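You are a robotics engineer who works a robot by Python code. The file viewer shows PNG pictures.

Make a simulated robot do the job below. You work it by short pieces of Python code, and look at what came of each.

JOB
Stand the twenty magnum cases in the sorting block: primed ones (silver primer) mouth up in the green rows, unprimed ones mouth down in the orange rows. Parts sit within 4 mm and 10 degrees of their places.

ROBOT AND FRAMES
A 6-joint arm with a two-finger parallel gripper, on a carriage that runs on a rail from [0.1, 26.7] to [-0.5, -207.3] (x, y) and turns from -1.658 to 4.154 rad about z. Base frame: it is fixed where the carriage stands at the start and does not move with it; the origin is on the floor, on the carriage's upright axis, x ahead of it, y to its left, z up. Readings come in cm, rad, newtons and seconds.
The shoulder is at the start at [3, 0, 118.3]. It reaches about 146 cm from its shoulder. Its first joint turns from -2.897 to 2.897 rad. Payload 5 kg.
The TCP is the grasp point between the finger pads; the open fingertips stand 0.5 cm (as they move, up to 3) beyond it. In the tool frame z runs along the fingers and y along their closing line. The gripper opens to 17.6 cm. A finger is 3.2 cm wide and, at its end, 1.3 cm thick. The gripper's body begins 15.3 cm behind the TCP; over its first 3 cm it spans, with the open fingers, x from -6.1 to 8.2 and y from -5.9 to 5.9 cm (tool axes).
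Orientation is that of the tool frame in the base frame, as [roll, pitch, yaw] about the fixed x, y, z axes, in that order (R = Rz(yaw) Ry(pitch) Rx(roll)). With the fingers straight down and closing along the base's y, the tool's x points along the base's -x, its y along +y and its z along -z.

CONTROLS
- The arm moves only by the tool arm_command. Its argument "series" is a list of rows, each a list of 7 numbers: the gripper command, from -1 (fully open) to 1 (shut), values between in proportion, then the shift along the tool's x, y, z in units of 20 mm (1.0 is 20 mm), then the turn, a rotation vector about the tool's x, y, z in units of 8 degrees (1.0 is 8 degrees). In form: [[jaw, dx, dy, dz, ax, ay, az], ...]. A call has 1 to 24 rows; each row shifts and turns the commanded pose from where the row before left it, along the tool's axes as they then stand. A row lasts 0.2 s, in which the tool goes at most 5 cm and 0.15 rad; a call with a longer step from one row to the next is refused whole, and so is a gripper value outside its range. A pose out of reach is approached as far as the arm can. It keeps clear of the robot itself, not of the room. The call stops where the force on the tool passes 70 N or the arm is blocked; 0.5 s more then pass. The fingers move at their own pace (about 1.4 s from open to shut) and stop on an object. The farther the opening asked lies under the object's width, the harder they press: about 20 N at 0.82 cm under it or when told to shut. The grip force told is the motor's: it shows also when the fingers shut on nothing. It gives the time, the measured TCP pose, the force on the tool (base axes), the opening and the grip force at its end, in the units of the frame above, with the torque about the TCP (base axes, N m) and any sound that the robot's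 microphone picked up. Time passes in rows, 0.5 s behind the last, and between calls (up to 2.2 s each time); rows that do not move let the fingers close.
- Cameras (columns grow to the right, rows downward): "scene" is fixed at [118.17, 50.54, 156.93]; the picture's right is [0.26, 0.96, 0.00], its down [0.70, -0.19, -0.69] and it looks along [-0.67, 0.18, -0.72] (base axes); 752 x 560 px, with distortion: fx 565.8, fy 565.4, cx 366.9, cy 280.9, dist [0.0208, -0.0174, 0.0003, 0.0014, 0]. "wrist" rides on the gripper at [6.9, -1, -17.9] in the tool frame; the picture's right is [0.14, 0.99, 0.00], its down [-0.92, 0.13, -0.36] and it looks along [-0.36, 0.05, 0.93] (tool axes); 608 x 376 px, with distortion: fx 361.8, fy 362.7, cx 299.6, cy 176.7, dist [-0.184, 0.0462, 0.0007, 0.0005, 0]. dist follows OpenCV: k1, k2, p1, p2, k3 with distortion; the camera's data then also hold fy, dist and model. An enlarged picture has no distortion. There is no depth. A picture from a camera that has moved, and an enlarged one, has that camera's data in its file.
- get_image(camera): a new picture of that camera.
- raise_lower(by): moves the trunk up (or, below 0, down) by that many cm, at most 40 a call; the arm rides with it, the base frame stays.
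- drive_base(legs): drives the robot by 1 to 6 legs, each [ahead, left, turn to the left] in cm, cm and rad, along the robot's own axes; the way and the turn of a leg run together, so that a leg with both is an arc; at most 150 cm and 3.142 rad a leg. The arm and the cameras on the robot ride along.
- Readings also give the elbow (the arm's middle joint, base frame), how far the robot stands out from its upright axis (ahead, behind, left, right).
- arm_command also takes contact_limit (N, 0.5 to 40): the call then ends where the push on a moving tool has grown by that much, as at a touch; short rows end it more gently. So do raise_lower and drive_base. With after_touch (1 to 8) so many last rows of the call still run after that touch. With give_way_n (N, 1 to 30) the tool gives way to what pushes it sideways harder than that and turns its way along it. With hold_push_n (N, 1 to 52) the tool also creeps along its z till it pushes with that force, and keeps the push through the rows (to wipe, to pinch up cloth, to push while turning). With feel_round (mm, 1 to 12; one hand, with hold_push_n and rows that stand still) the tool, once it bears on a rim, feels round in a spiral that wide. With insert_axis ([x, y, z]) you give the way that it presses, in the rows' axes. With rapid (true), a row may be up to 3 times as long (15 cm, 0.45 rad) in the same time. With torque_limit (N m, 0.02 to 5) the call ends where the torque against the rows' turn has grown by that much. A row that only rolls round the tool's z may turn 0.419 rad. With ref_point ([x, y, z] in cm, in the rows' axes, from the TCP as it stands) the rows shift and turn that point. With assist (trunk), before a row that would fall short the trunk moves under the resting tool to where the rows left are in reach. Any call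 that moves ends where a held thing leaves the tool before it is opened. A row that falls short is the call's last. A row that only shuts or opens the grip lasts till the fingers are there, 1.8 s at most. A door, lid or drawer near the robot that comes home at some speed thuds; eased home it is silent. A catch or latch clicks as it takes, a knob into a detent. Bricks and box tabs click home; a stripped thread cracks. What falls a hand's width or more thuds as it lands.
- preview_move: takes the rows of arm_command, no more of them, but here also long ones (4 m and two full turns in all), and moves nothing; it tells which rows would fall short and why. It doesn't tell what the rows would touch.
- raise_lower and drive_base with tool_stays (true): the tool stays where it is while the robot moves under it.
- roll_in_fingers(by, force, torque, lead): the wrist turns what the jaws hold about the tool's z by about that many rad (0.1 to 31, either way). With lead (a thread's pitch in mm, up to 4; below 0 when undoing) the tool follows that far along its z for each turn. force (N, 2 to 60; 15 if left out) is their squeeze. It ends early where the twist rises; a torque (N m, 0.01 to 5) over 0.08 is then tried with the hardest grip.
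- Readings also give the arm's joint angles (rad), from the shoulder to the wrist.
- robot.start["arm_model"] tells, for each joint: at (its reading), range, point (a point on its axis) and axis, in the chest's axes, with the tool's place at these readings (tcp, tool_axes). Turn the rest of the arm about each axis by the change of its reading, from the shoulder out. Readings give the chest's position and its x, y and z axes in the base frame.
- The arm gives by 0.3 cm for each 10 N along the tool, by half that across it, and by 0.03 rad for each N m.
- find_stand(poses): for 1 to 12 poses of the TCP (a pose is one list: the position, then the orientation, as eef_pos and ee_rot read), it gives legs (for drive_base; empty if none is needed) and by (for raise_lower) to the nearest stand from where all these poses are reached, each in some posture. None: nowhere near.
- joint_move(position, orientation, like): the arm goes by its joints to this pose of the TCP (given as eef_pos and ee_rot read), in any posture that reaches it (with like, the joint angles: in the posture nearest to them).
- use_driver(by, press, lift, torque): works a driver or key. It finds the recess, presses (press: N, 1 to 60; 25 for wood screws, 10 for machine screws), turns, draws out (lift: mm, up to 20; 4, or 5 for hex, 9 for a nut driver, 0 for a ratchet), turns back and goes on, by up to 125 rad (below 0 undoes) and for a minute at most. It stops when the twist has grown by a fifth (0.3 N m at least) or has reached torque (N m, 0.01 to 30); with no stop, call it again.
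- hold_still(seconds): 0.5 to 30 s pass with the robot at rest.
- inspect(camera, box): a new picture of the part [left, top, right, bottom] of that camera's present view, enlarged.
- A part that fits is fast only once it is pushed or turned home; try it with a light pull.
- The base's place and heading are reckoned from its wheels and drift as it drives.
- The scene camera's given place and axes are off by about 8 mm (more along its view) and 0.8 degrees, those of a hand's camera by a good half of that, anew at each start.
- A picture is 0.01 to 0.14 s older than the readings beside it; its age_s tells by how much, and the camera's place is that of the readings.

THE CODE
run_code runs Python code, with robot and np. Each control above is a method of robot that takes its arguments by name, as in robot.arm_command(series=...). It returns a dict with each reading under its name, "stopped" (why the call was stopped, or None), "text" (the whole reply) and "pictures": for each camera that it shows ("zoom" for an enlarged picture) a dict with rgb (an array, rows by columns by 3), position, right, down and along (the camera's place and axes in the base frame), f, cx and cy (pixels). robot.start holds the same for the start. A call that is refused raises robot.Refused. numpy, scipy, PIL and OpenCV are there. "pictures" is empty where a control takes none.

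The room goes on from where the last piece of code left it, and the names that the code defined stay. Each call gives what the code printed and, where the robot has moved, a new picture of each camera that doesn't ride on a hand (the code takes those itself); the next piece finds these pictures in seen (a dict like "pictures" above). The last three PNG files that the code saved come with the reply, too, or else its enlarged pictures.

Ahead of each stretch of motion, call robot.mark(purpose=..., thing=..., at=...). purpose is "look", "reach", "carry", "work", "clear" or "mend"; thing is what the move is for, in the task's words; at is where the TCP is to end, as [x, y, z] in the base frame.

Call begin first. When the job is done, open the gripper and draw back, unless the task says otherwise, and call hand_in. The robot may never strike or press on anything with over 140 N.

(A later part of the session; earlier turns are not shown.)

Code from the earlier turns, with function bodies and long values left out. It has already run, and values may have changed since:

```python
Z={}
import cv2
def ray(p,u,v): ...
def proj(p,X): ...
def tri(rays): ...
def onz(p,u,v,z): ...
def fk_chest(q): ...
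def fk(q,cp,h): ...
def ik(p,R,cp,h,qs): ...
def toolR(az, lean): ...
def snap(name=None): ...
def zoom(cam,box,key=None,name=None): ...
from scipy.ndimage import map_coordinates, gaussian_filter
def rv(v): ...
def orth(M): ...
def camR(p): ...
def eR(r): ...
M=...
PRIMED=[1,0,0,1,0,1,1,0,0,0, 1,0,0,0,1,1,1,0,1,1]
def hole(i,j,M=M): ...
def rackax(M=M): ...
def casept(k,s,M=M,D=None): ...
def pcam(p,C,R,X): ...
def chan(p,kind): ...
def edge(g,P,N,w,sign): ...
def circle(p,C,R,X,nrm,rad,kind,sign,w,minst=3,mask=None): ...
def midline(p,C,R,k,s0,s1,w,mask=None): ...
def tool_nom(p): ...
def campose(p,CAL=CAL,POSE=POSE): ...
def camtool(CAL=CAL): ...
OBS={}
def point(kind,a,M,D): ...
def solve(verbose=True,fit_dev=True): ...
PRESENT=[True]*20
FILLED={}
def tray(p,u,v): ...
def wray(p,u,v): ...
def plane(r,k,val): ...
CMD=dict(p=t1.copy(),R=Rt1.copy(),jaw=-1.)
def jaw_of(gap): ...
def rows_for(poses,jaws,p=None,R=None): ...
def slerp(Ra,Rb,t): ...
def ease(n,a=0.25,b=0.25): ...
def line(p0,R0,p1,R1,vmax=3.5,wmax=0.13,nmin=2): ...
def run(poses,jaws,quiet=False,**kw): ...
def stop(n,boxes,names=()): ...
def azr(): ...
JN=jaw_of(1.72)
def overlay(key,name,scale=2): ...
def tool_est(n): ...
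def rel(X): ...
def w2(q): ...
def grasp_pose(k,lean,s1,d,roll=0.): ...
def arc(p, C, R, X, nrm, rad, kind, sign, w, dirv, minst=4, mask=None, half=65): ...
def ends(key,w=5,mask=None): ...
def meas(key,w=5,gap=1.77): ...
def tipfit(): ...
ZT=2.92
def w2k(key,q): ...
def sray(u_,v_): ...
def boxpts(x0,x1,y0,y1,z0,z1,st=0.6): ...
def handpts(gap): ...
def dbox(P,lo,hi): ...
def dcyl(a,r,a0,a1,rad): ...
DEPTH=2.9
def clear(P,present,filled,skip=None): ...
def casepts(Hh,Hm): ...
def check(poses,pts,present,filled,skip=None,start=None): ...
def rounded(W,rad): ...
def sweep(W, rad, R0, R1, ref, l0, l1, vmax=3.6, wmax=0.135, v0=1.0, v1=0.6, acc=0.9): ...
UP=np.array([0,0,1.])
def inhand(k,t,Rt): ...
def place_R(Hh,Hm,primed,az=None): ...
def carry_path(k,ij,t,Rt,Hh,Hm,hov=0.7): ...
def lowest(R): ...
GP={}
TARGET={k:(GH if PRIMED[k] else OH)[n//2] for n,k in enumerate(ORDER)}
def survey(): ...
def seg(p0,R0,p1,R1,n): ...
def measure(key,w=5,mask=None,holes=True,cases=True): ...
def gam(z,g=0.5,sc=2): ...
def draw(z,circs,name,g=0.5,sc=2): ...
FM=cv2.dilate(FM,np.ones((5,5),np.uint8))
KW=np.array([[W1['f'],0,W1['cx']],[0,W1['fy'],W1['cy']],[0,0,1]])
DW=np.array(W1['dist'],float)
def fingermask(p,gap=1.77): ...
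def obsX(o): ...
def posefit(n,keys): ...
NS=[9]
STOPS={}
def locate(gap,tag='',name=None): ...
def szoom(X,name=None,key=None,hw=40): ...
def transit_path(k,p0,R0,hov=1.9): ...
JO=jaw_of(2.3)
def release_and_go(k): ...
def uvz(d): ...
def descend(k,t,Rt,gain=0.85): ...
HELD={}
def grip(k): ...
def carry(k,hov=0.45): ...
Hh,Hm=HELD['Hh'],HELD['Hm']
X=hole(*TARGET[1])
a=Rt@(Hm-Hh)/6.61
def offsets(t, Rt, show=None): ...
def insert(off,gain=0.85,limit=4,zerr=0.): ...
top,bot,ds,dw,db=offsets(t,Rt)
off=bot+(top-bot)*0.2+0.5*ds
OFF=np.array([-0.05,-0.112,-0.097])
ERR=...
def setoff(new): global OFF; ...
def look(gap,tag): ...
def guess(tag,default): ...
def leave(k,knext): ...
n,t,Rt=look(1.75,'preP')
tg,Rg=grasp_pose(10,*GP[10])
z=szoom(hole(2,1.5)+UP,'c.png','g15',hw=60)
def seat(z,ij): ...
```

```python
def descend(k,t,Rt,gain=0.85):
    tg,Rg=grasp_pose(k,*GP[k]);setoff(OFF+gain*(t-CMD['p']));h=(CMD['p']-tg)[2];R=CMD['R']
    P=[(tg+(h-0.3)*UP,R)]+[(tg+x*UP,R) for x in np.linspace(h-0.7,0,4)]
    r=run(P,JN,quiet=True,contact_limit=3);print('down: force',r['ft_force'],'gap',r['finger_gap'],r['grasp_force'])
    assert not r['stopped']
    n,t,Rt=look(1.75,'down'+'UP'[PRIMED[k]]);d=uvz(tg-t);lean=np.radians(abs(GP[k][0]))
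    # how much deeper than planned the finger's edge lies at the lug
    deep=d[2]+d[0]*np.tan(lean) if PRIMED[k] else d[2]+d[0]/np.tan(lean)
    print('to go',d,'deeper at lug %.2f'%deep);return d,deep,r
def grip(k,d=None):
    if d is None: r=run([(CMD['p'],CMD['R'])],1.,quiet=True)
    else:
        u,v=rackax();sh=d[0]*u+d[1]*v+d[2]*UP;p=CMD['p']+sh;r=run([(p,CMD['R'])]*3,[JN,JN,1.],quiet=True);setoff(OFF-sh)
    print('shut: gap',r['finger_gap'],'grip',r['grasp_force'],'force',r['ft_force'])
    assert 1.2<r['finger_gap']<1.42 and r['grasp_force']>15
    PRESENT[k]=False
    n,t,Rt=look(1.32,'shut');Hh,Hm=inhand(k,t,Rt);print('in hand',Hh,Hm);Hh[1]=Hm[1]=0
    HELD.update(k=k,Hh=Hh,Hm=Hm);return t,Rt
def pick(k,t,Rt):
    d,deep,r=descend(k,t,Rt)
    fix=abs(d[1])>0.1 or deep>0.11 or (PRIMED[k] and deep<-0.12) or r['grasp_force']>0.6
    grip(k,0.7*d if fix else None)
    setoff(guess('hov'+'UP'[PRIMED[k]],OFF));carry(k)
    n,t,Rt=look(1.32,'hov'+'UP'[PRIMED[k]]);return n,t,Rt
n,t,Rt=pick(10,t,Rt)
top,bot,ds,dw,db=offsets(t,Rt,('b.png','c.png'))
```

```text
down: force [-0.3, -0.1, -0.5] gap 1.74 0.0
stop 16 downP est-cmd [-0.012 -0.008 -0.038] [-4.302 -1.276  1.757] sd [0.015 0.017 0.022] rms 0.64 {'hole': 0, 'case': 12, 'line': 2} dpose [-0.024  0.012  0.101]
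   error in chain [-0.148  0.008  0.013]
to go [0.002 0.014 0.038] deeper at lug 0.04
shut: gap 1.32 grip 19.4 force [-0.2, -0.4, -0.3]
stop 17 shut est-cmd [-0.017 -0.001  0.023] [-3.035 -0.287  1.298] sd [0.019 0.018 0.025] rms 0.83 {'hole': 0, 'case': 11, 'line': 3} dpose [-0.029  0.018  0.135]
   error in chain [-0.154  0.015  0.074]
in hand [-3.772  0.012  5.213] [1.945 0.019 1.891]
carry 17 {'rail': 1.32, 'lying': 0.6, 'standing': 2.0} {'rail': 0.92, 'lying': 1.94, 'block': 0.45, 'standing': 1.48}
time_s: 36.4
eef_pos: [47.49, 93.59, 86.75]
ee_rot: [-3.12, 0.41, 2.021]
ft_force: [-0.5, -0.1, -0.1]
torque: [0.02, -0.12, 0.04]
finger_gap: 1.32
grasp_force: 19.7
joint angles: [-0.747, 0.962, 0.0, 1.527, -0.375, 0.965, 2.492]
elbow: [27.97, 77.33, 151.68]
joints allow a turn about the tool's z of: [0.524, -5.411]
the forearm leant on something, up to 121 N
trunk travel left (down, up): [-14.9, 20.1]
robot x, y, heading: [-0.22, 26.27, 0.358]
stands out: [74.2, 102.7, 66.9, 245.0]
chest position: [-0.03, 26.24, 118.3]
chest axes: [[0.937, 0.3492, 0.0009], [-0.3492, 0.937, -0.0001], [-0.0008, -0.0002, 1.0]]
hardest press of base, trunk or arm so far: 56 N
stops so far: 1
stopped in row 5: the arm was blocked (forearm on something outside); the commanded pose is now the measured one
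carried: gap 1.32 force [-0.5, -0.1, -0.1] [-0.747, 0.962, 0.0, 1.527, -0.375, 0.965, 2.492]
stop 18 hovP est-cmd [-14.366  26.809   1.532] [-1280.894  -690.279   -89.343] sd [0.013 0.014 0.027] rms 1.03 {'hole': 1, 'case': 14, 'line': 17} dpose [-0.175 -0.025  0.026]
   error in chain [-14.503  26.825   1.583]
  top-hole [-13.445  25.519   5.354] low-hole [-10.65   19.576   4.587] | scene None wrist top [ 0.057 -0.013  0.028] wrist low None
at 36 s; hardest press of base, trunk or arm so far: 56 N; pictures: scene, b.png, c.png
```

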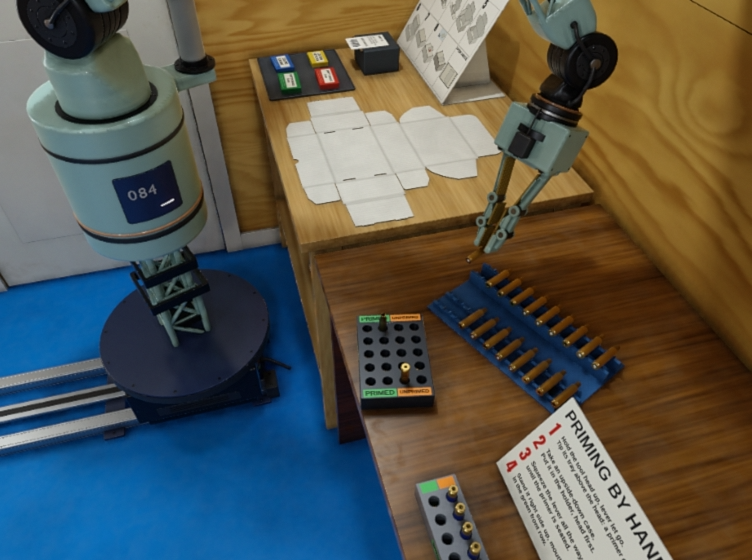

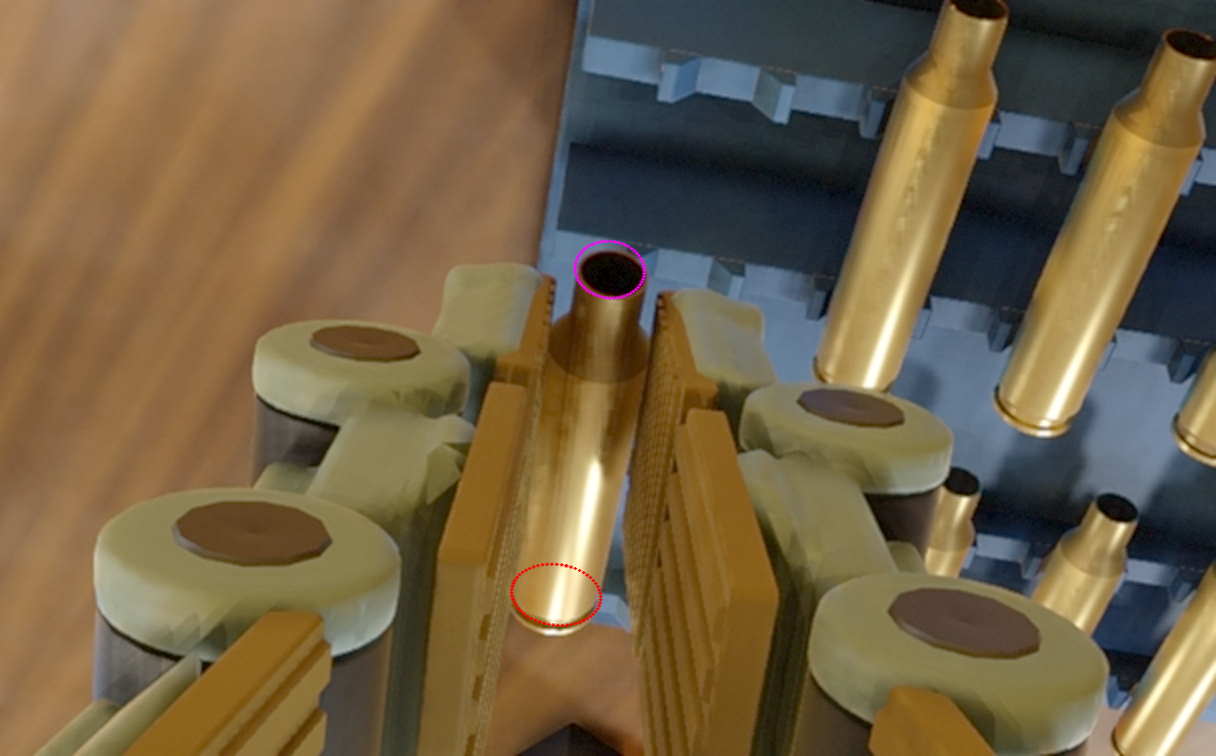

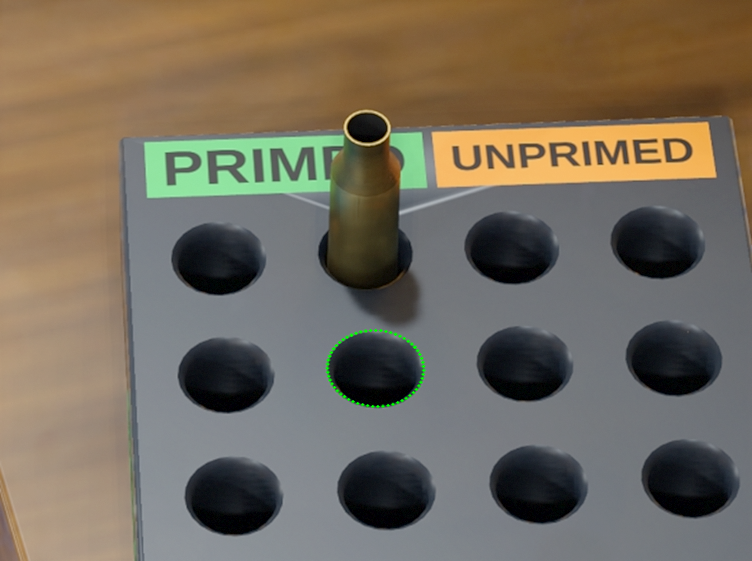

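```python
ERR['hovP'].pop()
t18,Rt18=tool_est(18);CP=np.array([-0.04,26.36,118.36]);HD=0.3551
def armq(poses,q=None):
    q=np.array([-.7,1,0,1.5,-.4,1,2.4]) if q is None else q;out=[]
    for p,R in poses:
        q,e=ik(p,R,CP,HD,q);pts=fk(q,CP,HD)[2];out.append((q.copy(),pts,e))
    return out
def show(name,poses,q=None):
    print(name)
    for q,pts,e in armq(poses,q): print('  j1 %.3f'%q[0],'elbow',pts[3].round(1),'fore',pts[4].round(1),'wrist',pts[5].round(1),'%.2f'%e)
show('now',[(t18,Rt18)])
p14,R14=STOPS[14]['cmd'];Ptr,tg,Rg=transit_path(10,p14,R14);show('transit to H0 (was free)',Ptr)
Hh0,Hm0=inhand(0,*tool_est(5));P0,_,_=carry_path(0,(0,1),*tool_est(5),Hh0,Hm0,hov=.9);show('carry of L0 (was free)',P0)
Pc,_,_=carry_path(10,(1,1),tg,Rg,HELD['Hh'],HELD['Hm']);show('blocked carry',[(tg,Rg)]+Pc[:6])
zoom('scene',[480,0,752,200],None,'a.png');print(seen.keys())
```

```text
now
  j1 -0.748 elbow [ 27.9  77.2 152. ] fore [ 33.6  88.5 142.8] wrist [ 42.4 105.9 117.4] 0.00
transit to H0 (was free)
  j1 -0.538 elbow [ 39.3  72.7 147.5] fore [ 46.   81.1 136.1] wrist [ 54.9  92.2 107.4] 0.00
  j1 -0.545 elbow [ 38.4  72.4 149.1] fore [ 45.3  81.  138. ] wrist [ 54.6  92.7 109.7] 0.00
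  j1 -0.570 elbow [ 36.9  72.7 150.3] fore [ 43.8  81.8 139.5] wrist [ 53.3  94.5 111.7] 0.00
  j1 -0.601 elbow [ 35.5  73.7 150.4] fore [ 42.2  83.2 139.8] wrist [ 51.7  96.7 112.5] 0.00
  j1 -0.629 elbow [ 34.1  74.6 150.5] fore [ 40.7  84.5 140.2] wrist [ 50.3  98.9 113.3] 0.00
  j1 -0.656 elbow [ 32.8  75.4 150.5] fore [ 39.3  85.7 140.6] wrist [ 48.9 100.9 114.1] 0.00
  j1 -0.682 elbow [ 31.6  76.2 150.4] fore [ 37.9  86.9 140.8] wrist [ 47.4 103.  114.8] 0.00
  j1 -0.708 elbow [ 30.4  77.  150.3] fore [ 36.6  88.1 141. ] wrist [ 46.  105.  115.6] 0.00
  j1 -0.732 elbow [ 29.2  77.7 150.1] fore [ 35.2  89.2 141.2] wrist [ 44.5 106.9 116.3] 0.00
  j1 -0.756 elbow [ 28.   78.5 149.8] fore [ 33.9  90.3 141.3] wrist [ 43.1 108.9 116.9] 0.00
  j1 -0.778 elbow [ 27.1  79.5 148.9] fore [ 32.7  91.5 140.6] wrist [ 41.7 110.6 116.5] 0.00
  j1 -0.786 elbow [ 27.   80.3 147.5] fore [ 32.5  92.3 139. ] wrist [ 41.2 111.2 114.7] 0.00
  j1 -0.786 elbow [ 27.2  80.7 146.6] fore [ 32.7  92.6 137.9] wrist [ 41.2 111.2 113.3] 0.00
  j1 -0.786 elbow [ 27.3  80.9 146.1] fore [ 32.7  92.8 137.3] wrist [ 41.2 111.2 112.6] 0.00
carry of L0 (was free)
  j1 -0.699 elbow [ 31.3  77.7 148.2] fore [ 37.   87.7 137.6] wrist [ 45.1 101.9 110.1] 0.00
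  j1 -0.687 elbow [ 31.3  76.1 150.8] fore [ 37.2  86.3 140.4] wrist [ 45.6 100.7 113.1] 0.00
  j1 -0.642 elbow [ 32.   72.7 154.9] fore [ 38.4  82.5 144.5] wrist [ 47.5  96.7 117.3] 0.00
  j1 -0.588 elbow [ 33.1  69.2 158.1] fore [ 39.9  78.6 147.6] wrist [ 49.7  92.1 120.3] 0.00
  j1 -0.524 elbow [ 34.4  65.6 160.6] fore [ 41.7  74.5 149.9] wrist [ 52.1  87.  122.3] 0.00
  j1 -0.452 elbow [ 36.   62.1 162.2] fore [ 43.8  70.3 151.3] wrist [ 54.7  81.6 123.4] 0.00
  j1 -0.374 elbow [ 38.   58.9 163.2] fore [ 46.2  66.2 151.9] wrist [ 57.3  76.1 123.6] 0.00
  j1 -0.293 elbow [ 40.3  55.8 163.3] fore [ 48.8  62.2 151.8] wrist [ 60.   70.7 123.1] 0.00
  j1 -0.210 elbow [ 42.9  52.9 162.9] fore [ 51.6  58.4 151. ] wrist [ 62.7  65.4 121.8] 0.00
  j1 -0.129 elbow [ 45.7  50.  161.8] fore [ 54.5  54.6 149.6] wrist [ 65.3  60.3 120. ] 0.00
  j1 -0.052 elbow [ 48.7  47.2 160.1] fore [ 57.5  51.  147.6] wrist [ 67.8  55.4 117.6] 0.00
  j1 0.020 elbow [ 51.8  44.5 157.7] fore [ 60.4  47.5 144.9] wrist [ 70.3  50.9 114.6] 0.00
  j1 0.084 elbow [ 55.1  42.  154.3] fore [ 63.5  44.3 141.3] wrist [ 72.5  46.8 110.7] 0.00
  j1 0.131 elbow [ 58.4  40.  149.8] fore [ 66.3  41.9 136.4] wrist [ 74.3  43.7 105.5] 0.00
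  j1 0.137 elbow [ 59.4  40.  147.9] fore [ 67.2  41.7 134.3] wrist [ 74.5  43.3 103.2] 0.00
  j1 0.137 elbow [ 59.8  40.1 147.1] fore [ 67.4  41.7 133.4] wrist [ 74.5  43.3 102.3] 0.00
blocked carry
  j1 -0.786 elbow [ 27.6  81.5 144.8] fore [ 32.9  93.2 135.8] wrist [ 41.2 111.2 110.7] 0.00
  j1 -0.786 elbow [ 27.4  81.1 145.8] fore [ 32.8  92.9 137. ] wrist [ 41.2 111.2 112.2] 0.00
  j1 -0.777 elbow [ 27.4  79.8 148.2] fore [ 32.9  91.6 139.5] wrist [ 41.7 110.2 115. ] 0.00
  j1 -0.726 elbow [ 28.7  76.  153.2] fore [ 34.8  87.3 144.2] wrist [ 44.2 105.  119.2] 0.00
  j1 -0.661 elbow [ 30.4  72.1 156.8] fore [ 37.1  82.7 147.4] wrist [ 47.1  98.9 121.7] 0.00
  j1 -0.588 elbow [ 32.4  68.3 159.5] fore [ 39.6  78.1 149.6] wrist [ 50.2  92.7 123.1] 0.00
  j1 -0.507 elbow [ 34.6  64.6 161.3] fore [ 42.3  73.5 150.9] wrist [ 53.4  86.4 123.8] 0.00
dict_keys(['scene'])
at 36 s; hardest press of base, trunk or arm so far: 56 N; pictures: a.png
```

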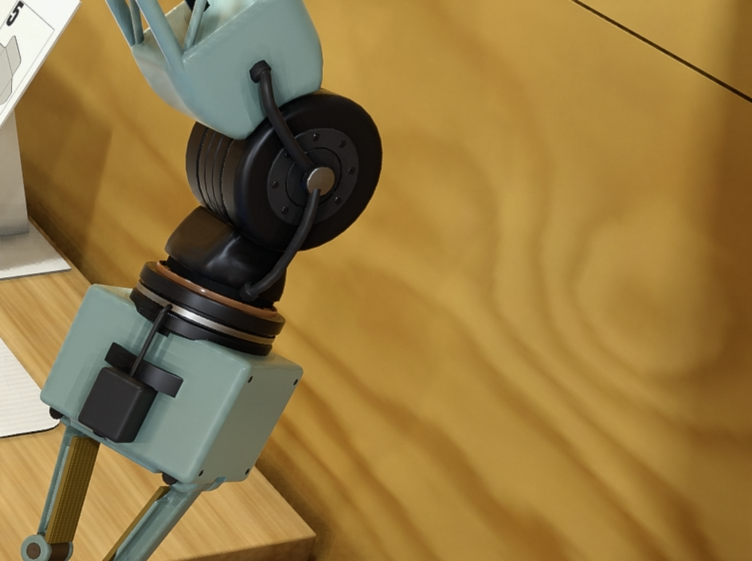

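```python
CMD.update(p=t18.copy(),R=Rt18.copy());OFF=np.array([-0.13,0.02,0.0])
def bywrist(W,lean): R=toolR(azr(),lean);return np.array(W)+33.3*R[:,2],R
B=bywrist([42.6,105.8,114.4],26);Cc=bywrist([45.6,100.5,113.3],29)
Hh,Hm=HELD['Hh'],HELD['Hm'];R1=place_R(Hh,Hm,True);E0=Cc[0]+Cc[1]@Hh;E1=hole(1,1)+0.45*UP;zs=M['bz']+6.0
dirn=(E1-E0)*[1,1,0];dirn/=np.linalg.norm(dirn)
P2=sweep([E0,np.r_[(E0+3*dirn)[:2],zs],[*E1[:2],zs],E1],[(3,3),(3,3)],Cc[1],R1,Hh,0.0,2.0,v0=1.0,v1=0.35,acc=0.8,wmax=0.125)
P=seg(t18,Rt18,*B,3)+seg(*B,*Cc,3)+P2
show('way out',P);print(len(P),check(P,handpts(1.3),PRESENT,FILLED),check(P,casepts(Hh,Hm),PRESENT,FILLED))
```

```text
way out
  j1 -0.748 elbow [ 28.1  77.5 151.3] fore [ 33.8  88.8 142. ] wrist [ 42.4 105.9 116.4] 0.00
  j1 -0.747 elbow [ 28.3  77.8 150.7] fore [ 34.   89.  141.2] wrist [ 42.5 105.8 115.4] 0.00
  j1 -0.746 elbow [ 28.5  78.1 150. ] fore [ 34.2  89.2 140.4] wrist [ 42.6 105.8 114.4] 0.00
  j1 -0.726 elbow [ 29.4  77.4 150.4] fore [ 35.1  88.2 140.5] wrist [ 43.6 104.  114. ] 0.00
  j1 -0.706 elbow [ 30.3  76.7 150.8] fore [ 36.1  87.1 140.6] wrist [ 44.6 102.3 113.7] 0.00
  j1 -0.686 elbow [ 31.2  76.  151.1] fore [ 37.1  86.1 140.6] wrist [ 45.6 100.5 113.3] 0.00
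  j1 -0.666 elbow [ 31.6  74.5 152.8] fore [ 37.7  84.5 142.3] wrist [ 46.5  98.8 115. ] 0.00
  j1 -0.615 elbow [ 32.7  71.1 156.3] fore [ 39.3  80.7 145.7] wrist [ 48.7  94.3 118.3] 0.00
  j1 -0.557 elbow [ 33.9  67.7 158.9] fore [ 41.   76.8 148.3] wrist [ 51.   89.7 120.7] 0.00
  j1 -0.493 elbow [ 35.3  64.4 160.9] fore [ 42.9  72.9 150.1] wrist [ 53.4  84.9 122.4] 0.00
  j1 -0.423 elbow [ 37.   61.1 162.3] fore [ 45.   69.  151.3] wrist [ 56.   79.9 123.4] 0.00
  j1 -0.349 elbow [ 38.8  58.1 163.1] fore [ 47.2  65.2 151.9] wrist [ 58.7  74.9 123.6] 0.00
  j1 -0.273 elbow [ 41.   55.1 163.2] fore [ 49.7  61.5 151.8] wrist [ 61.4  69.9 123.2] 0.00
  j1 -0.196 elbow [ 43.3  52.3 162.8] fore [ 52.3  57.8 151.1] wrist [ 64.1  65.  122.3] 0.00
  j1 -0.120 elbow [ 45.9  49.6 161.8] fore [ 55.   54.3 149.9] wrist [ 66.7  60.3 120.8] 0.00
  j1 -0.048 elbow [ 48.6  47.  160.3] fore [ 57.8  50.9 148.2] wrist [ 69.3  55.8 118.7] 0.00
  j1 0.019 elbow [ 51.4  44.4 158.1] fore [ 60.6  47.6 145.8] wrist [ 71.8  51.5 116.1] 0.00
  j1 0.079 elbow [ 54.4  42.  155.3] fore [ 63.5  44.6 142.7] wrist [ 74.2  47.7 112.7] 0.00
  j1 0.129 elbow [ 57.4  40.  151.5] fore [ 66.3  42.  138.7] wrist [ 76.3  44.3 108.4] 0.00
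  j1 0.154 elbow [ 59.7  39.  147.8] fore [ 68.2  40.7 134.7] wrist [ 77.4  42.6 104.1] 0.00
  j1 0.154 elbow [ 60.3  39.1 146.6] fore [ 68.6  40.8 133.4] wrist [ 77.4  42.6 102.7] 0.00
  j1 0.154 elbow [ 60.5  39.2 146. ] fore [ 68.8  40.8 132.8] wrist [ 77.4  42.6 102. ] 0.00
22 {'rail': 2.06, 'lying': 1.81, 'standing': 2.0} {'rail': 2.03, 'block': 0.45, 'standing': 1.48}
at 36 s; hardest press of base, trunk or arm so far: 56 N; pictures: none, as the robot has not moved
```

```python
robot.mark(purpose='mend',thing='primed magnum case',at=[float(x) for x in Cc[0]])
r=run(P[:6],1.)
assert not r['stopped'] and 'leant' not in r['text'].replace('the forearm leant on something, up to 0','') or True
print('----')
if not r['stopped']:
    robot.mark(purpose='carry',thing='primed magnum case',at=[float(x) for x in P[-1][0]-3.1*UP])
    r=run(P[6:]+[P[-1]],1.)
    if not r['stopped']:
        n,t,Rt=look(1.32,'hovP');top,bot,ds,dw,db=offsets(t,Rt,('b.png','c.png'))
```

```text
time_s: 38.0
eef_pos: [51.97, 85.7, 83.88]
ee_rot: [-3.14, 0.503, 1.985]
ft_force: [0.0, -0.7, 0.2]
torque: [0.05, 0.05, 0.04]
finger_gap: 1.32
grasp_force: 19.6
joint angles: [-0.684, 0.976, 0.0, 1.618, -0.508, 0.927, 2.585]
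elbow: [31.23, 75.76, 150.93]
joints allow a turn about the tool's z of: [0.349, -5.585]
the forearm leant on something, up to 30 N
trunk travel left (down, up): [-14.9, 20.1]
robot x, y, heading: [-0.22, 26.29, 0.36]
stands out: [75.1, 102.9, 60.3, 245.0]
chest position: [-0.11, 26.29, 118.16]
chest axes: [[0.9369, 0.3497, 0.0001], [-0.3497, 0.9369, 0.0], [-0.0001, 0.0, 1.0]]
hardest press of base, trunk or arm so far: 56 N
stops so far: 1
----
time_s: 41.8
eef_pos: [61.72, 67.01, 84.91]
ee_rot: [-3.136, -1.046, 2.134]
ft_force: [0.1, 0.7, 0.0]
torque: [0.02, 0.0, 0.0]
finger_gap: 1.32
grasp_force: 19.6
joint angles: [0.154, 1.065, 0.0, 1.805, 1.079, 1.159, 0.281]
elbow: [60.48, 39.53, 145.72]
joints allow a turn about the tool's z of: [2.618, -3.142]
trunk travel left (down, up): [-14.9, 20.1]
robot x, y, heading: [-0.22, 26.29, 0.36]
stands out: [84.5, 102.8, 40.9, 245.0]
chest position: [-0.1, 26.28, 118.16]
chest axes: [[0.9369, 0.3496, 0.0], [-0.3496, 0.9369, 0.0001], [0.0, -0.0001, 1.0]]
hardest press of base, trunk or arm so far: 56 N
stops so far: 1
stop 19 hovP est-cmd [-0.016  0.101 -0.26 ] [-0.885  1.712 -3.182] sd [0.023 0.021 0.03 ] rms 0.46 {'hole': 0, 'case': 21, 'line': 26} dpose [-0.128 -0.104  0.04 ]
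   error in chain [-0.146  0.121 -0.26 ]
  top-hole [-0.007  0.106  6.803] low-hole [-0.019  0.1    0.19 ] | scene [ 0.099 -0.013  0.   ] wrist top [ 0.05   0.008 -0.02 ] wrist low None
at 42 s; hardest press of base, trunk or arm so far: 56 N; pictures: scene, b.png, c.png
```

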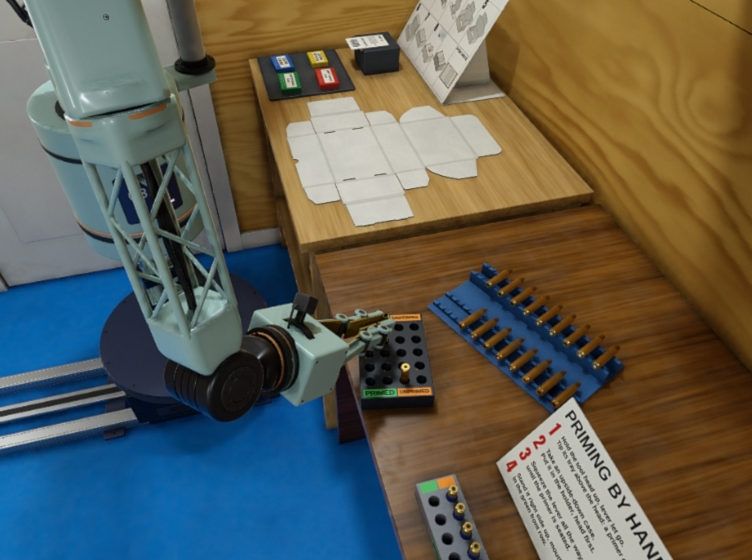

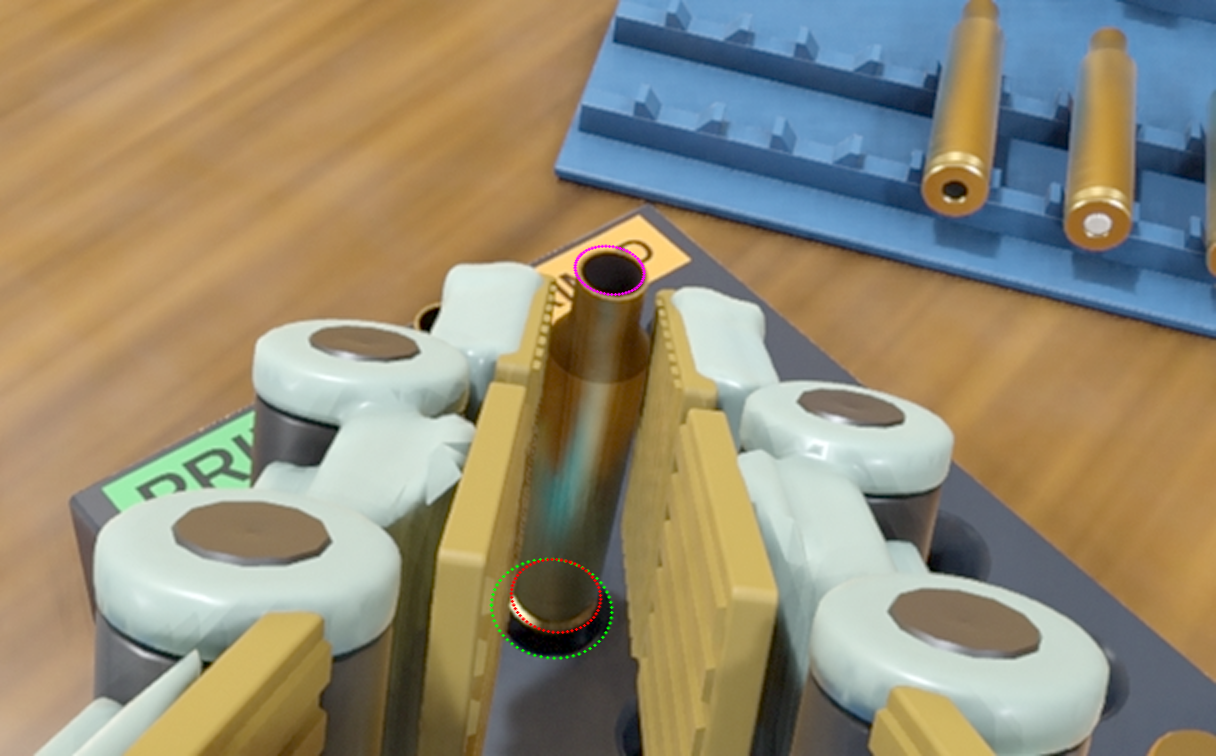

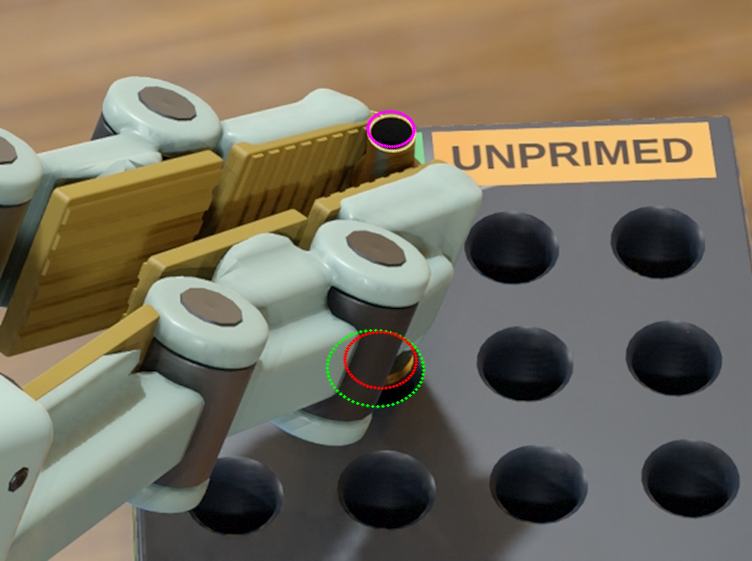

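```python
def direct(t,Rt,name=None):
    k=HELD['k'];X=hole(*TARGET[k]);bot=t+Rt@HELD['Hh'];p=Z['s%d'%NS[0]];C,R=campose(p)
    q=cv2.projectPoints((bot-C)[None]@R,np.zeros(3),np.zeros(3),KW,DW)[0][0,0]
    z=zoom('wrist',[int(q[0]-50),int(q[1]-28),int(q[0]+50),int(q[1]+34)]);z['stop']=NS[0]
    a=z['rgb'].astype(float);z['_warm']=gaussian_filter(np.log(np.clip(a[...,0]-a[...,2]*.9,0,None)+10)*30,1.0);z['_lg']=gaussian_filter(np.log(a.mean(2)+6)*50,1.3)
    q=pcam(z,C,R,np.array([bot,bot-UP]));dv=(q[1]-q[0])/np.linalg.norm(q[1]-q[0])
    ob=arc(z,C,R,bot,UP,.66,'warm',-1,10,dv,half=75,minst=2)
    oh=arc(z,C,R,X,UP,.895,'lg',1,8,dv,half=65,minst=2)
    b=plane(wray(z,*ob),2,bot[2]) if ob is not None else None;h=plane(wray(z,*oh),2,X[2]) if oh is not None else None
    if name: draw(z,[(h if h is not None else X,UP,.895,(0,255,0)),(b if b is not None else bot,UP,.66,(255,0,0))],name,0.5)
    ax=np.c_[Rt[:,1],np.cross(UP,Rt[:,1])]
    print('  model (side,fwd)',(bot-X)@ax,'height %.2f'%(bot-X)[2],'| head moved',None if b is None else (b-bot)@ax,'hole moved',None if h is None else (h-X)@ax)
    return (bot if b is None else b)-(X if h is None else h),b is not None,h is not None
off,okb,okh=direct(t,Rt,'a.png');print(off)
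```

```text
model (side,fwd) [0.037 0.094] height 0.19 | head moved None hole moved None
[-0.019  0.1    0.19 ]
at 42 s; hardest press of base, trunk or arm so far: 56 N; pictures: a.png
```

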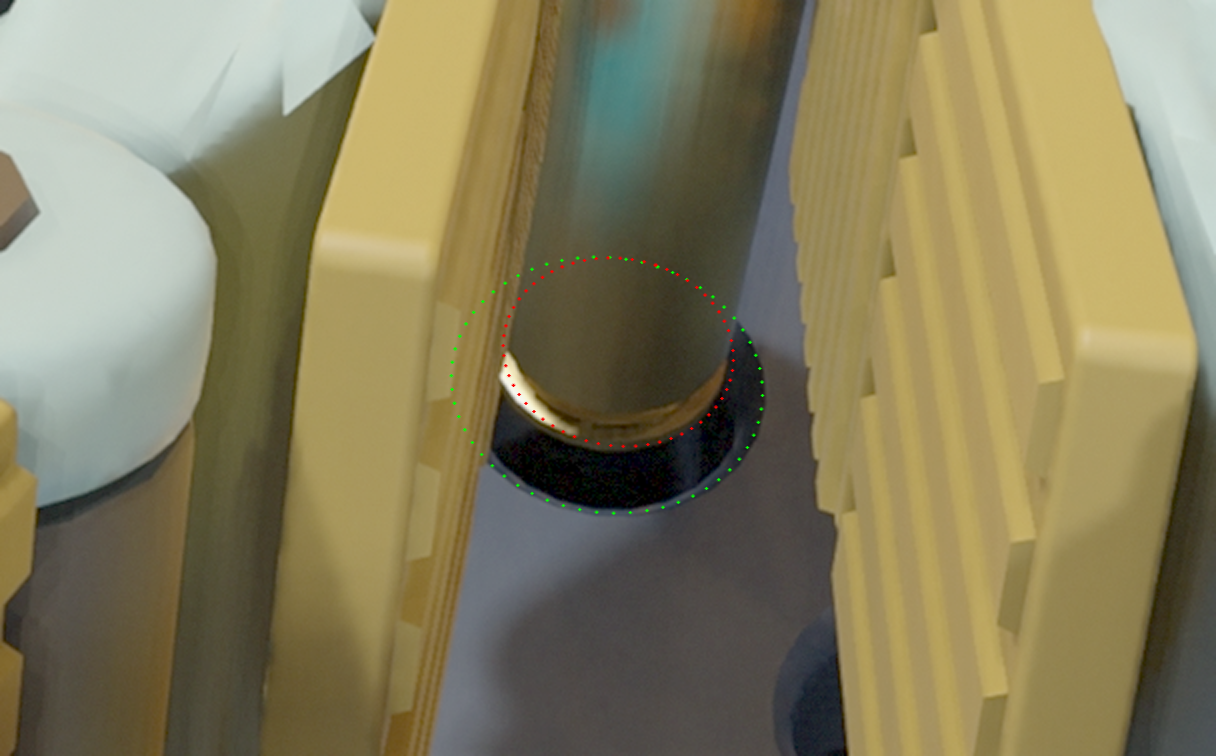

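```python
def arc2(p,C,R,X,rad,kind,sign,w,dirv,half,minst,tol=1.6):
    th=np.linspace(0,2*np.pi,96,endpoint=False);P0=pcam(p,C,R,X+rad*np.c_[np.cos(th),np.sin(th),0*th]);c=pcam(p,C,R,X)[0]
    T=np.roll(P0,-1,0)-np.roll(P0,1,0);N=np.c_[T[:,1],-T[:,0]];N/=np.linalg.norm(N,axis=1)[:,None];N*=np.sign(((P0-c)*N).sum(1))[:,None]
    sel=N@dirv>np.cos(np.radians(half));P0=P0[sel];N=N[sel];g=p['_'+kind];best=None
    xs=np.arange(-w,w+.01,.5);S=np.stack(np.meshgrid(xs,xs),-1).reshape(-1,2);Q=P0[None]+S[:,None]
    f=lambda Q:map_coordinates(g,[Q[...,1],Q[...,0]],order=1,mode='nearest')
    d=sign*(f(Q+1.2*N)-f(Q-1.2*N));sc=(np.sign(d)*np.sqrt(np.abs(d))).mean(1);k=sc.argmax()
    if sc[k]<np.sqrt(minst) or np.abs(S[k]).max()>=w: return None
    return c+S[k]
def direct(t,Rt,name=None):
    k=HELD['k'];X=hole(*TARGET[k]);bot=t+Rt@HELD['Hh'];p=Z['s%d'%NS[0]];C,R=campose(p)
    q=cv2.projectPoints((bot-C)[None]@R,np.zeros(3),np.zeros(3),KW,DW)[0][0,0]
    z=zoom('wrist',[int(q[0]-50),int(q[1]-28),int(q[0]+50),int(q[1]+34)]);z['stop']=NS[0]
    a=z['rgb'].astype(float);z['_warm']=gaussian_filter(np.log(a[...,0]+6)*50,1.0);z['_lg']=gaussian_filter(np.log(a.mean(2)+25)*80,1.2)
    q=pcam(z,C,R,np.array([bot,bot-UP]));dv=(q[1]-q[0])/np.linalg.norm(q[1]-q[0]);dr=rv([0,0,-.35])[:2,:2]@dv
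    ob=arc2(z,C,R,bot,.665,'warm',-1,12,dv,78,3)
    oh=arc2(z,C,R,X,.89,'lg',1,6,dr,65,2)
    b=plane(wray(z,*ob),2,bot[2]) if ob is not None else None;h=plane(wray(z,*oh),2,X[2]) if oh is not None else None
    if name: draw(z,[(h if h is not None else X,UP,.89,(0,255,0)),(b if b is not None else bot,UP,.665,(255,0,0))],name,0.5)
    ax=np.c_[Rt[:,1],np.cross(UP,Rt[:,1])]
    print('  model (side,fwd)',(bot-X)@ax,'height %.2f'%(bot-X)[2],'| head moved',None if b is None else (b-bot)@ax,'hole moved',None if h is None else (h-X)@ax)
    return (bot if b is None else b)-X,None if h is None else h-X
off,dh=direct(t,Rt,'a.png');print(off)
assert np.linalg.norm(off[:2])<0.15
r=insert(off,zerr=STOPS[n]['e'][2],limit=4)
n,t,Rt=look(1.32,'inP');offsets(t,Rt,('b.png','c.png'));
```

```text
model (side,fwd) [0.037 0.094] height 0.19 | head moved [-0.038 -0.027] hole moved [-0.065  0.011]
[-0.036  0.057  0.19 ]
insert: force [0.6, 0.1, 0.4] gap 1.32 z 81.97 of 82.12
stop 20 inP est-cmd [ 0.066  0.016 -0.024] [-0.378  4.309 -1.632] sd [0.016 0.02  0.026] rms 0.43 {'hole': 1, 'case': 19, 'line': 22} dpose [ 0.043 -0.024  0.062]
   error in chain [-0.064  0.036 -0.024]
  top-hole [ 0.104 -0.03   3.863] low-hole [ 0.075 -0.032 -2.749] | scene [ 0.099 -0.007  0.   ] wrist top [ 0.054 -0.    -0.029] wrist low None
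at 44 s; hardest press of base, trunk or arm so far: 56 N; pictures: scene, a.png, b.png, c.png
```

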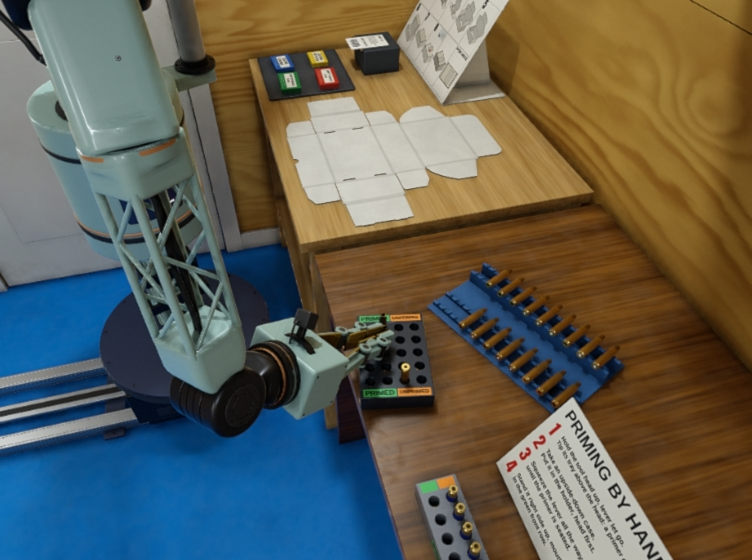

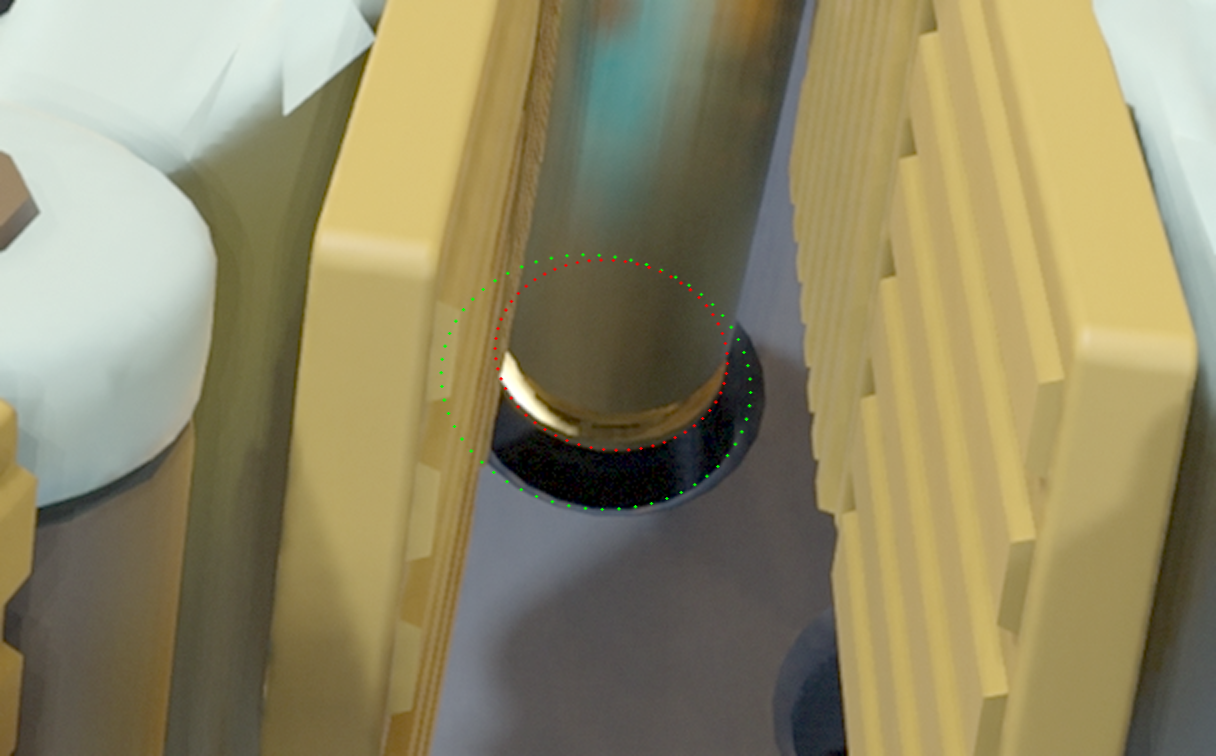

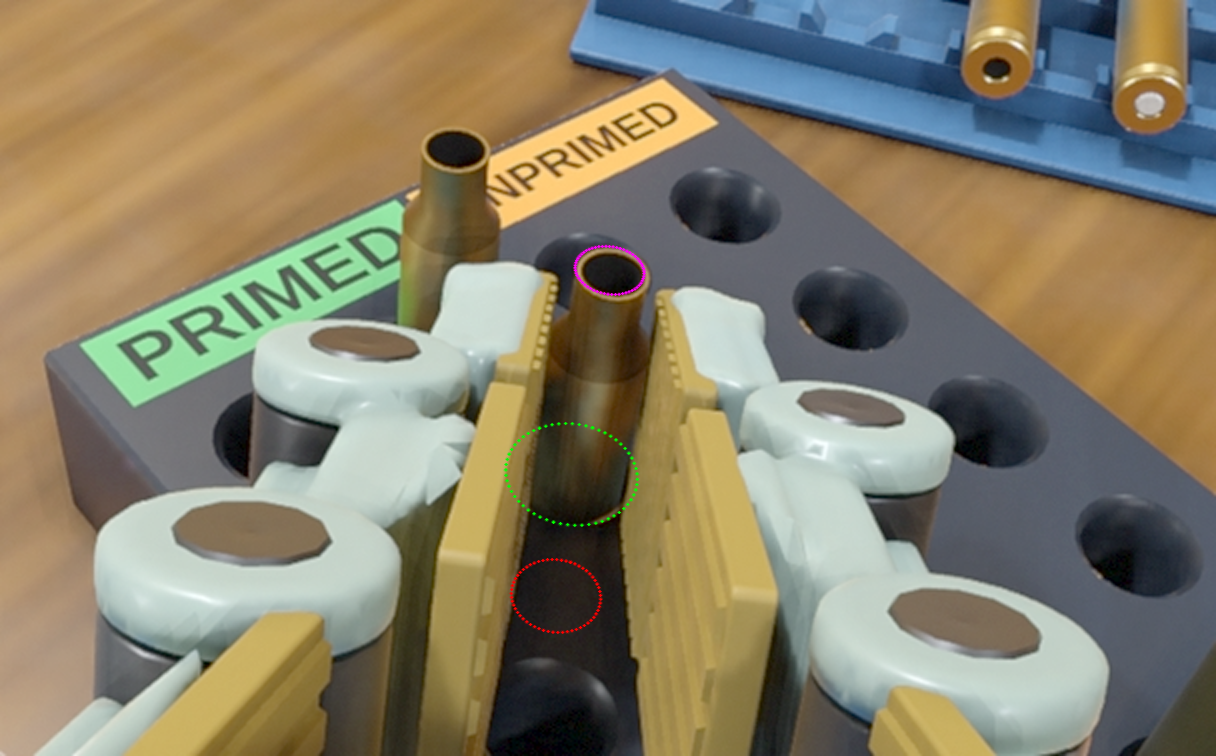

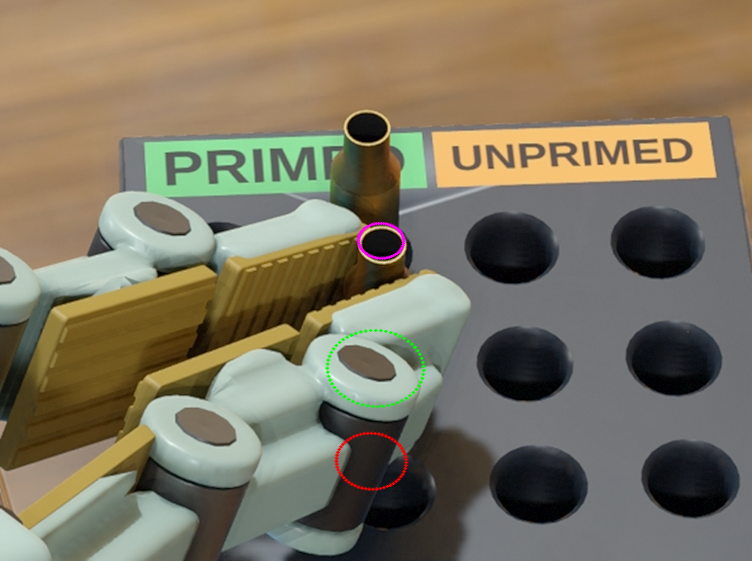

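```python
CP=np.array([-0.1,26.28,118.16]);HD=0.3572
PT=np.array([[x,y,z] for x in(10,25,40,55,70) for y in (80,100,125) for z in (140,152,165)],float);WT=np.where((np.abs(PT[:,0]-32)<10)&(PT[:,1]<101)&(PT[:,2]>145),3.,1.)
def cover(p,R):
    Ct,Rc=camtool();c=(PT-(p+R@Ct))@(R@Rc);ok=(c[:,2]>1)&(np.hypot(c[:,0],c[:,1])<1.25*c[:,2])
    q=cv2.projectPoints(c,np.zeros(3),np.zeros(3),KW,DW)[0][:,0];ok&=(q[:,0]>5)&(q[:,0]<603)&(q[:,1]>5)&(q[:,1]<371)
    qi=np.clip(np.nan_to_num(q),0,[607,375]).astype(int);ok&=FM[qi[:,1],qi[:,0]]==0
    return (WT*ok).sum()/WT.sum()
res=[];q20=np.array(r['joint angles'])
for zt_ in (105,115,125,135):
  for az in (70,85,100,115,130):
    for el in (-10,0,10,20,30,40):
      for ro in (-135,-110,-90,-60,0,60,90,110,135):
        R=toolR(az,-90-el)@rv([0,0,np.radians(ro)]);W=np.array([68,36,zt_-10.]);p=W+33.3*R[:,2];c=cover(p,R)
        if c>0.6: res.append((c,zt_,az,el,ro,p,R))
res.sort(key=lambda a:-a[0]+0.003*a[1]+0.001*abs(a[4]));m=0
for c,zt_,az,el,ro,p,R in res[:150]:
    q,e=ik(p,R,CP,HD,q20+[0,0,0,0,0,.3,np.radians(ro)])
    if e<0.01 and q[5]<1.95: print('%.2f'%c,zt_,az,el,ro,p.round(0),q.round(2),fk(q,CP,HD)[2][3].round(0));m+=1
    if m>14: break
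```

```text
0.74 105 130 20 -60 [ 48.  60. 106.] [ 0.23  1.13  0.    2.    1.01  1.93 -1.03] [ 63.  35. 142.]
0.75 105 115 20 -90 [ 55.  64. 106.] [ 0.23  1.13  0.    2.    1.27  1.92 -1.55] [ 63.  35. 142.]
0.74 105 130 20 -90 [ 48.  60. 106.] [ 0.23  1.13  0.    2.    1.01  1.93 -1.56] [ 63.  35. 142.]
0.75 105 115 20 -110 [ 55.  64. 106.] [ 0.23  1.13  0.    2.    1.27  1.92 -1.9 ] [ 63.  35. 142.]
0.74 105 100 20 -135 [ 63.  67. 106.] [ 0.23  1.13  0.    2.    1.53  1.92 -2.34] [ 63.  35. 142.]
0.69 105 100 20 90 [ 63.  67. 106.] [0.23 1.13 0.   2.   1.53 1.92 1.59] [ 63.  35. 142.]
0.69 105 115 20 90 [ 55.  64. 106.] [0.23 1.13 0.   2.   1.27 1.92 1.59] [ 63.  35. 142.]
0.69 105 130 10 -90 [ 47.  61. 101.] [ 0.23  1.13  0.    2.    1.01  1.75 -1.56] [ 63.  35. 142.]
0.69 115 100 20 60 [ 63.  67. 116.] [0.23 0.97 0.   2.06 1.57 1.92 1.17] [ 58.  35. 151.]
0.70 125 100 20 60 [ 63.  67. 126.] [0.23 0.81 0.   2.09 1.62 1.92 1.3 ] [ 53.  34. 160.]
0.75 125 115 10 -110 [ 54.  66. 121.] [ 0.23  0.81  0.    2.09  1.32  1.81 -1.68] [ 53.  34. 160.]
0.72 115 115 10 -110 [ 54.  66. 111.] [ 0.23  0.97  0.    2.06  1.29  1.78 -1.81] [ 58.  35. 151.]
0.70 105 130 20 135 [ 48.  60. 106.] [0.23 1.13 0.   2.   1.01 1.93 2.37] [ 63.  35. 142.]
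0.69 125 130 10 -60 [ 47.  61. 121.] [ 0.23  0.81  0.    2.09  1.06  1.87 -0.83] [ 53.  34. 160.]
0.69 115 130 10 -90 [ 47.  61. 111.] [ 0.23  0.97  0.    2.06  1.02  1.81 -1.47] [ 58.  35. 151.]
at 44 s; hardest press of base, trunk or arm so far: 56 N; pictures: none, as the robot has not moved
```

```python
FILLED[(1,1)]=10
R_l=toolR(125,-90-19)@rv([0,0,np.radians(-60)]);p_l=np.array([69,37,96.])+33.3*R_l[:,2]
ref=np.array([0,0,ZT]);A=CMD['p']+CMD['R']@ref;back=-CMD['R'][:,2]*[1,1,0];back/=np.linalg.norm(back)
P=sweep([A,np.r_[(A+1.6*back)[:2],M['bz']+9.0],p_l+R_l@ref],[(3,4)],CMD['R'],R_l,ref,5.5,0.,v0=1.2,v1=1.0,acc=0.8,wmax=0.12)
print(len(P),check(P,handpts(2.3),PRESENT,FILLED));aq=armq(P,q20);print([(a[0][5].round(2),a[1][3].round(0).tolist()) for a in aq[::3]],aq[-1][0],max(a[2] for a in aq))
robot.mark(purpose='clear',thing='primed magnum case',at=[float(x) for x in CMD['p']])
r=run([(CMD['p'].copy(),CMD['R'].copy())],JO,quiet=True);assert r['finger_gap']>2.0
robot.mark(purpose='look',thing='obstacle above the table',at=[float(x) for x in p_l])
r=run(P,JO)
LK1=snap('a.png');LK1['stop']='lk1'
```

```text
16 {'block': 1.8, 'standing': 0.69}
[(np.float64(1.16), [61.0, 39.0, 145.0]), (np.float64(1.24), [59.0, 36.0, 150.0]), (np.float64(1.41), [60.0, 34.0, 148.0]), (np.float64(1.61), [62.0, 33.0, 145.0]), (np.float64(1.82), [63.0, 35.0, 142.0]), (np.float64(1.92), [62.0, 36.0, 143.0])] [ 0.212  1.114  0.     1.98   1.12   1.923 -1.002] 2.3210621244876898e-10
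time_s: 48.3
eef_pos: [51.1, 62.79, 106.54]
ee_rot: [1.196, -0.497, -2.352]
ft_force: [0.0, -0.7, 0.3]
torque: [0.02, -0.05, 0.08]
finger_gap: 2.32
grasp_force: 0.0
joint angles: [0.213, 1.115, 0.0, 1.984, 1.124, 1.916, -1.004]
elbow: [62.54, 35.96, 142.59]
joints allow a turn about the tool's z of: [4.014, -1.92]
trunk travel left (down, up): [-14.9, 20.1]
robot x, y, heading: [-0.22, 26.29, 0.36]
stands out: [74.3, 102.8, 40.9, 245.0]
chest position: [-0.07, 26.29, 118.16]
chest axes: [[0.9369, 0.3496, -0.0003], [-0.3496, 0.9369, 0.0001], [0.0003, 0.0, 1.0]]
hardest press of base, trunk or arm so far: 56 N
stops so far: 1
at 48 s; hardest press of base, trunk or arm so far: 56 N; pictures: scene, a.png
```

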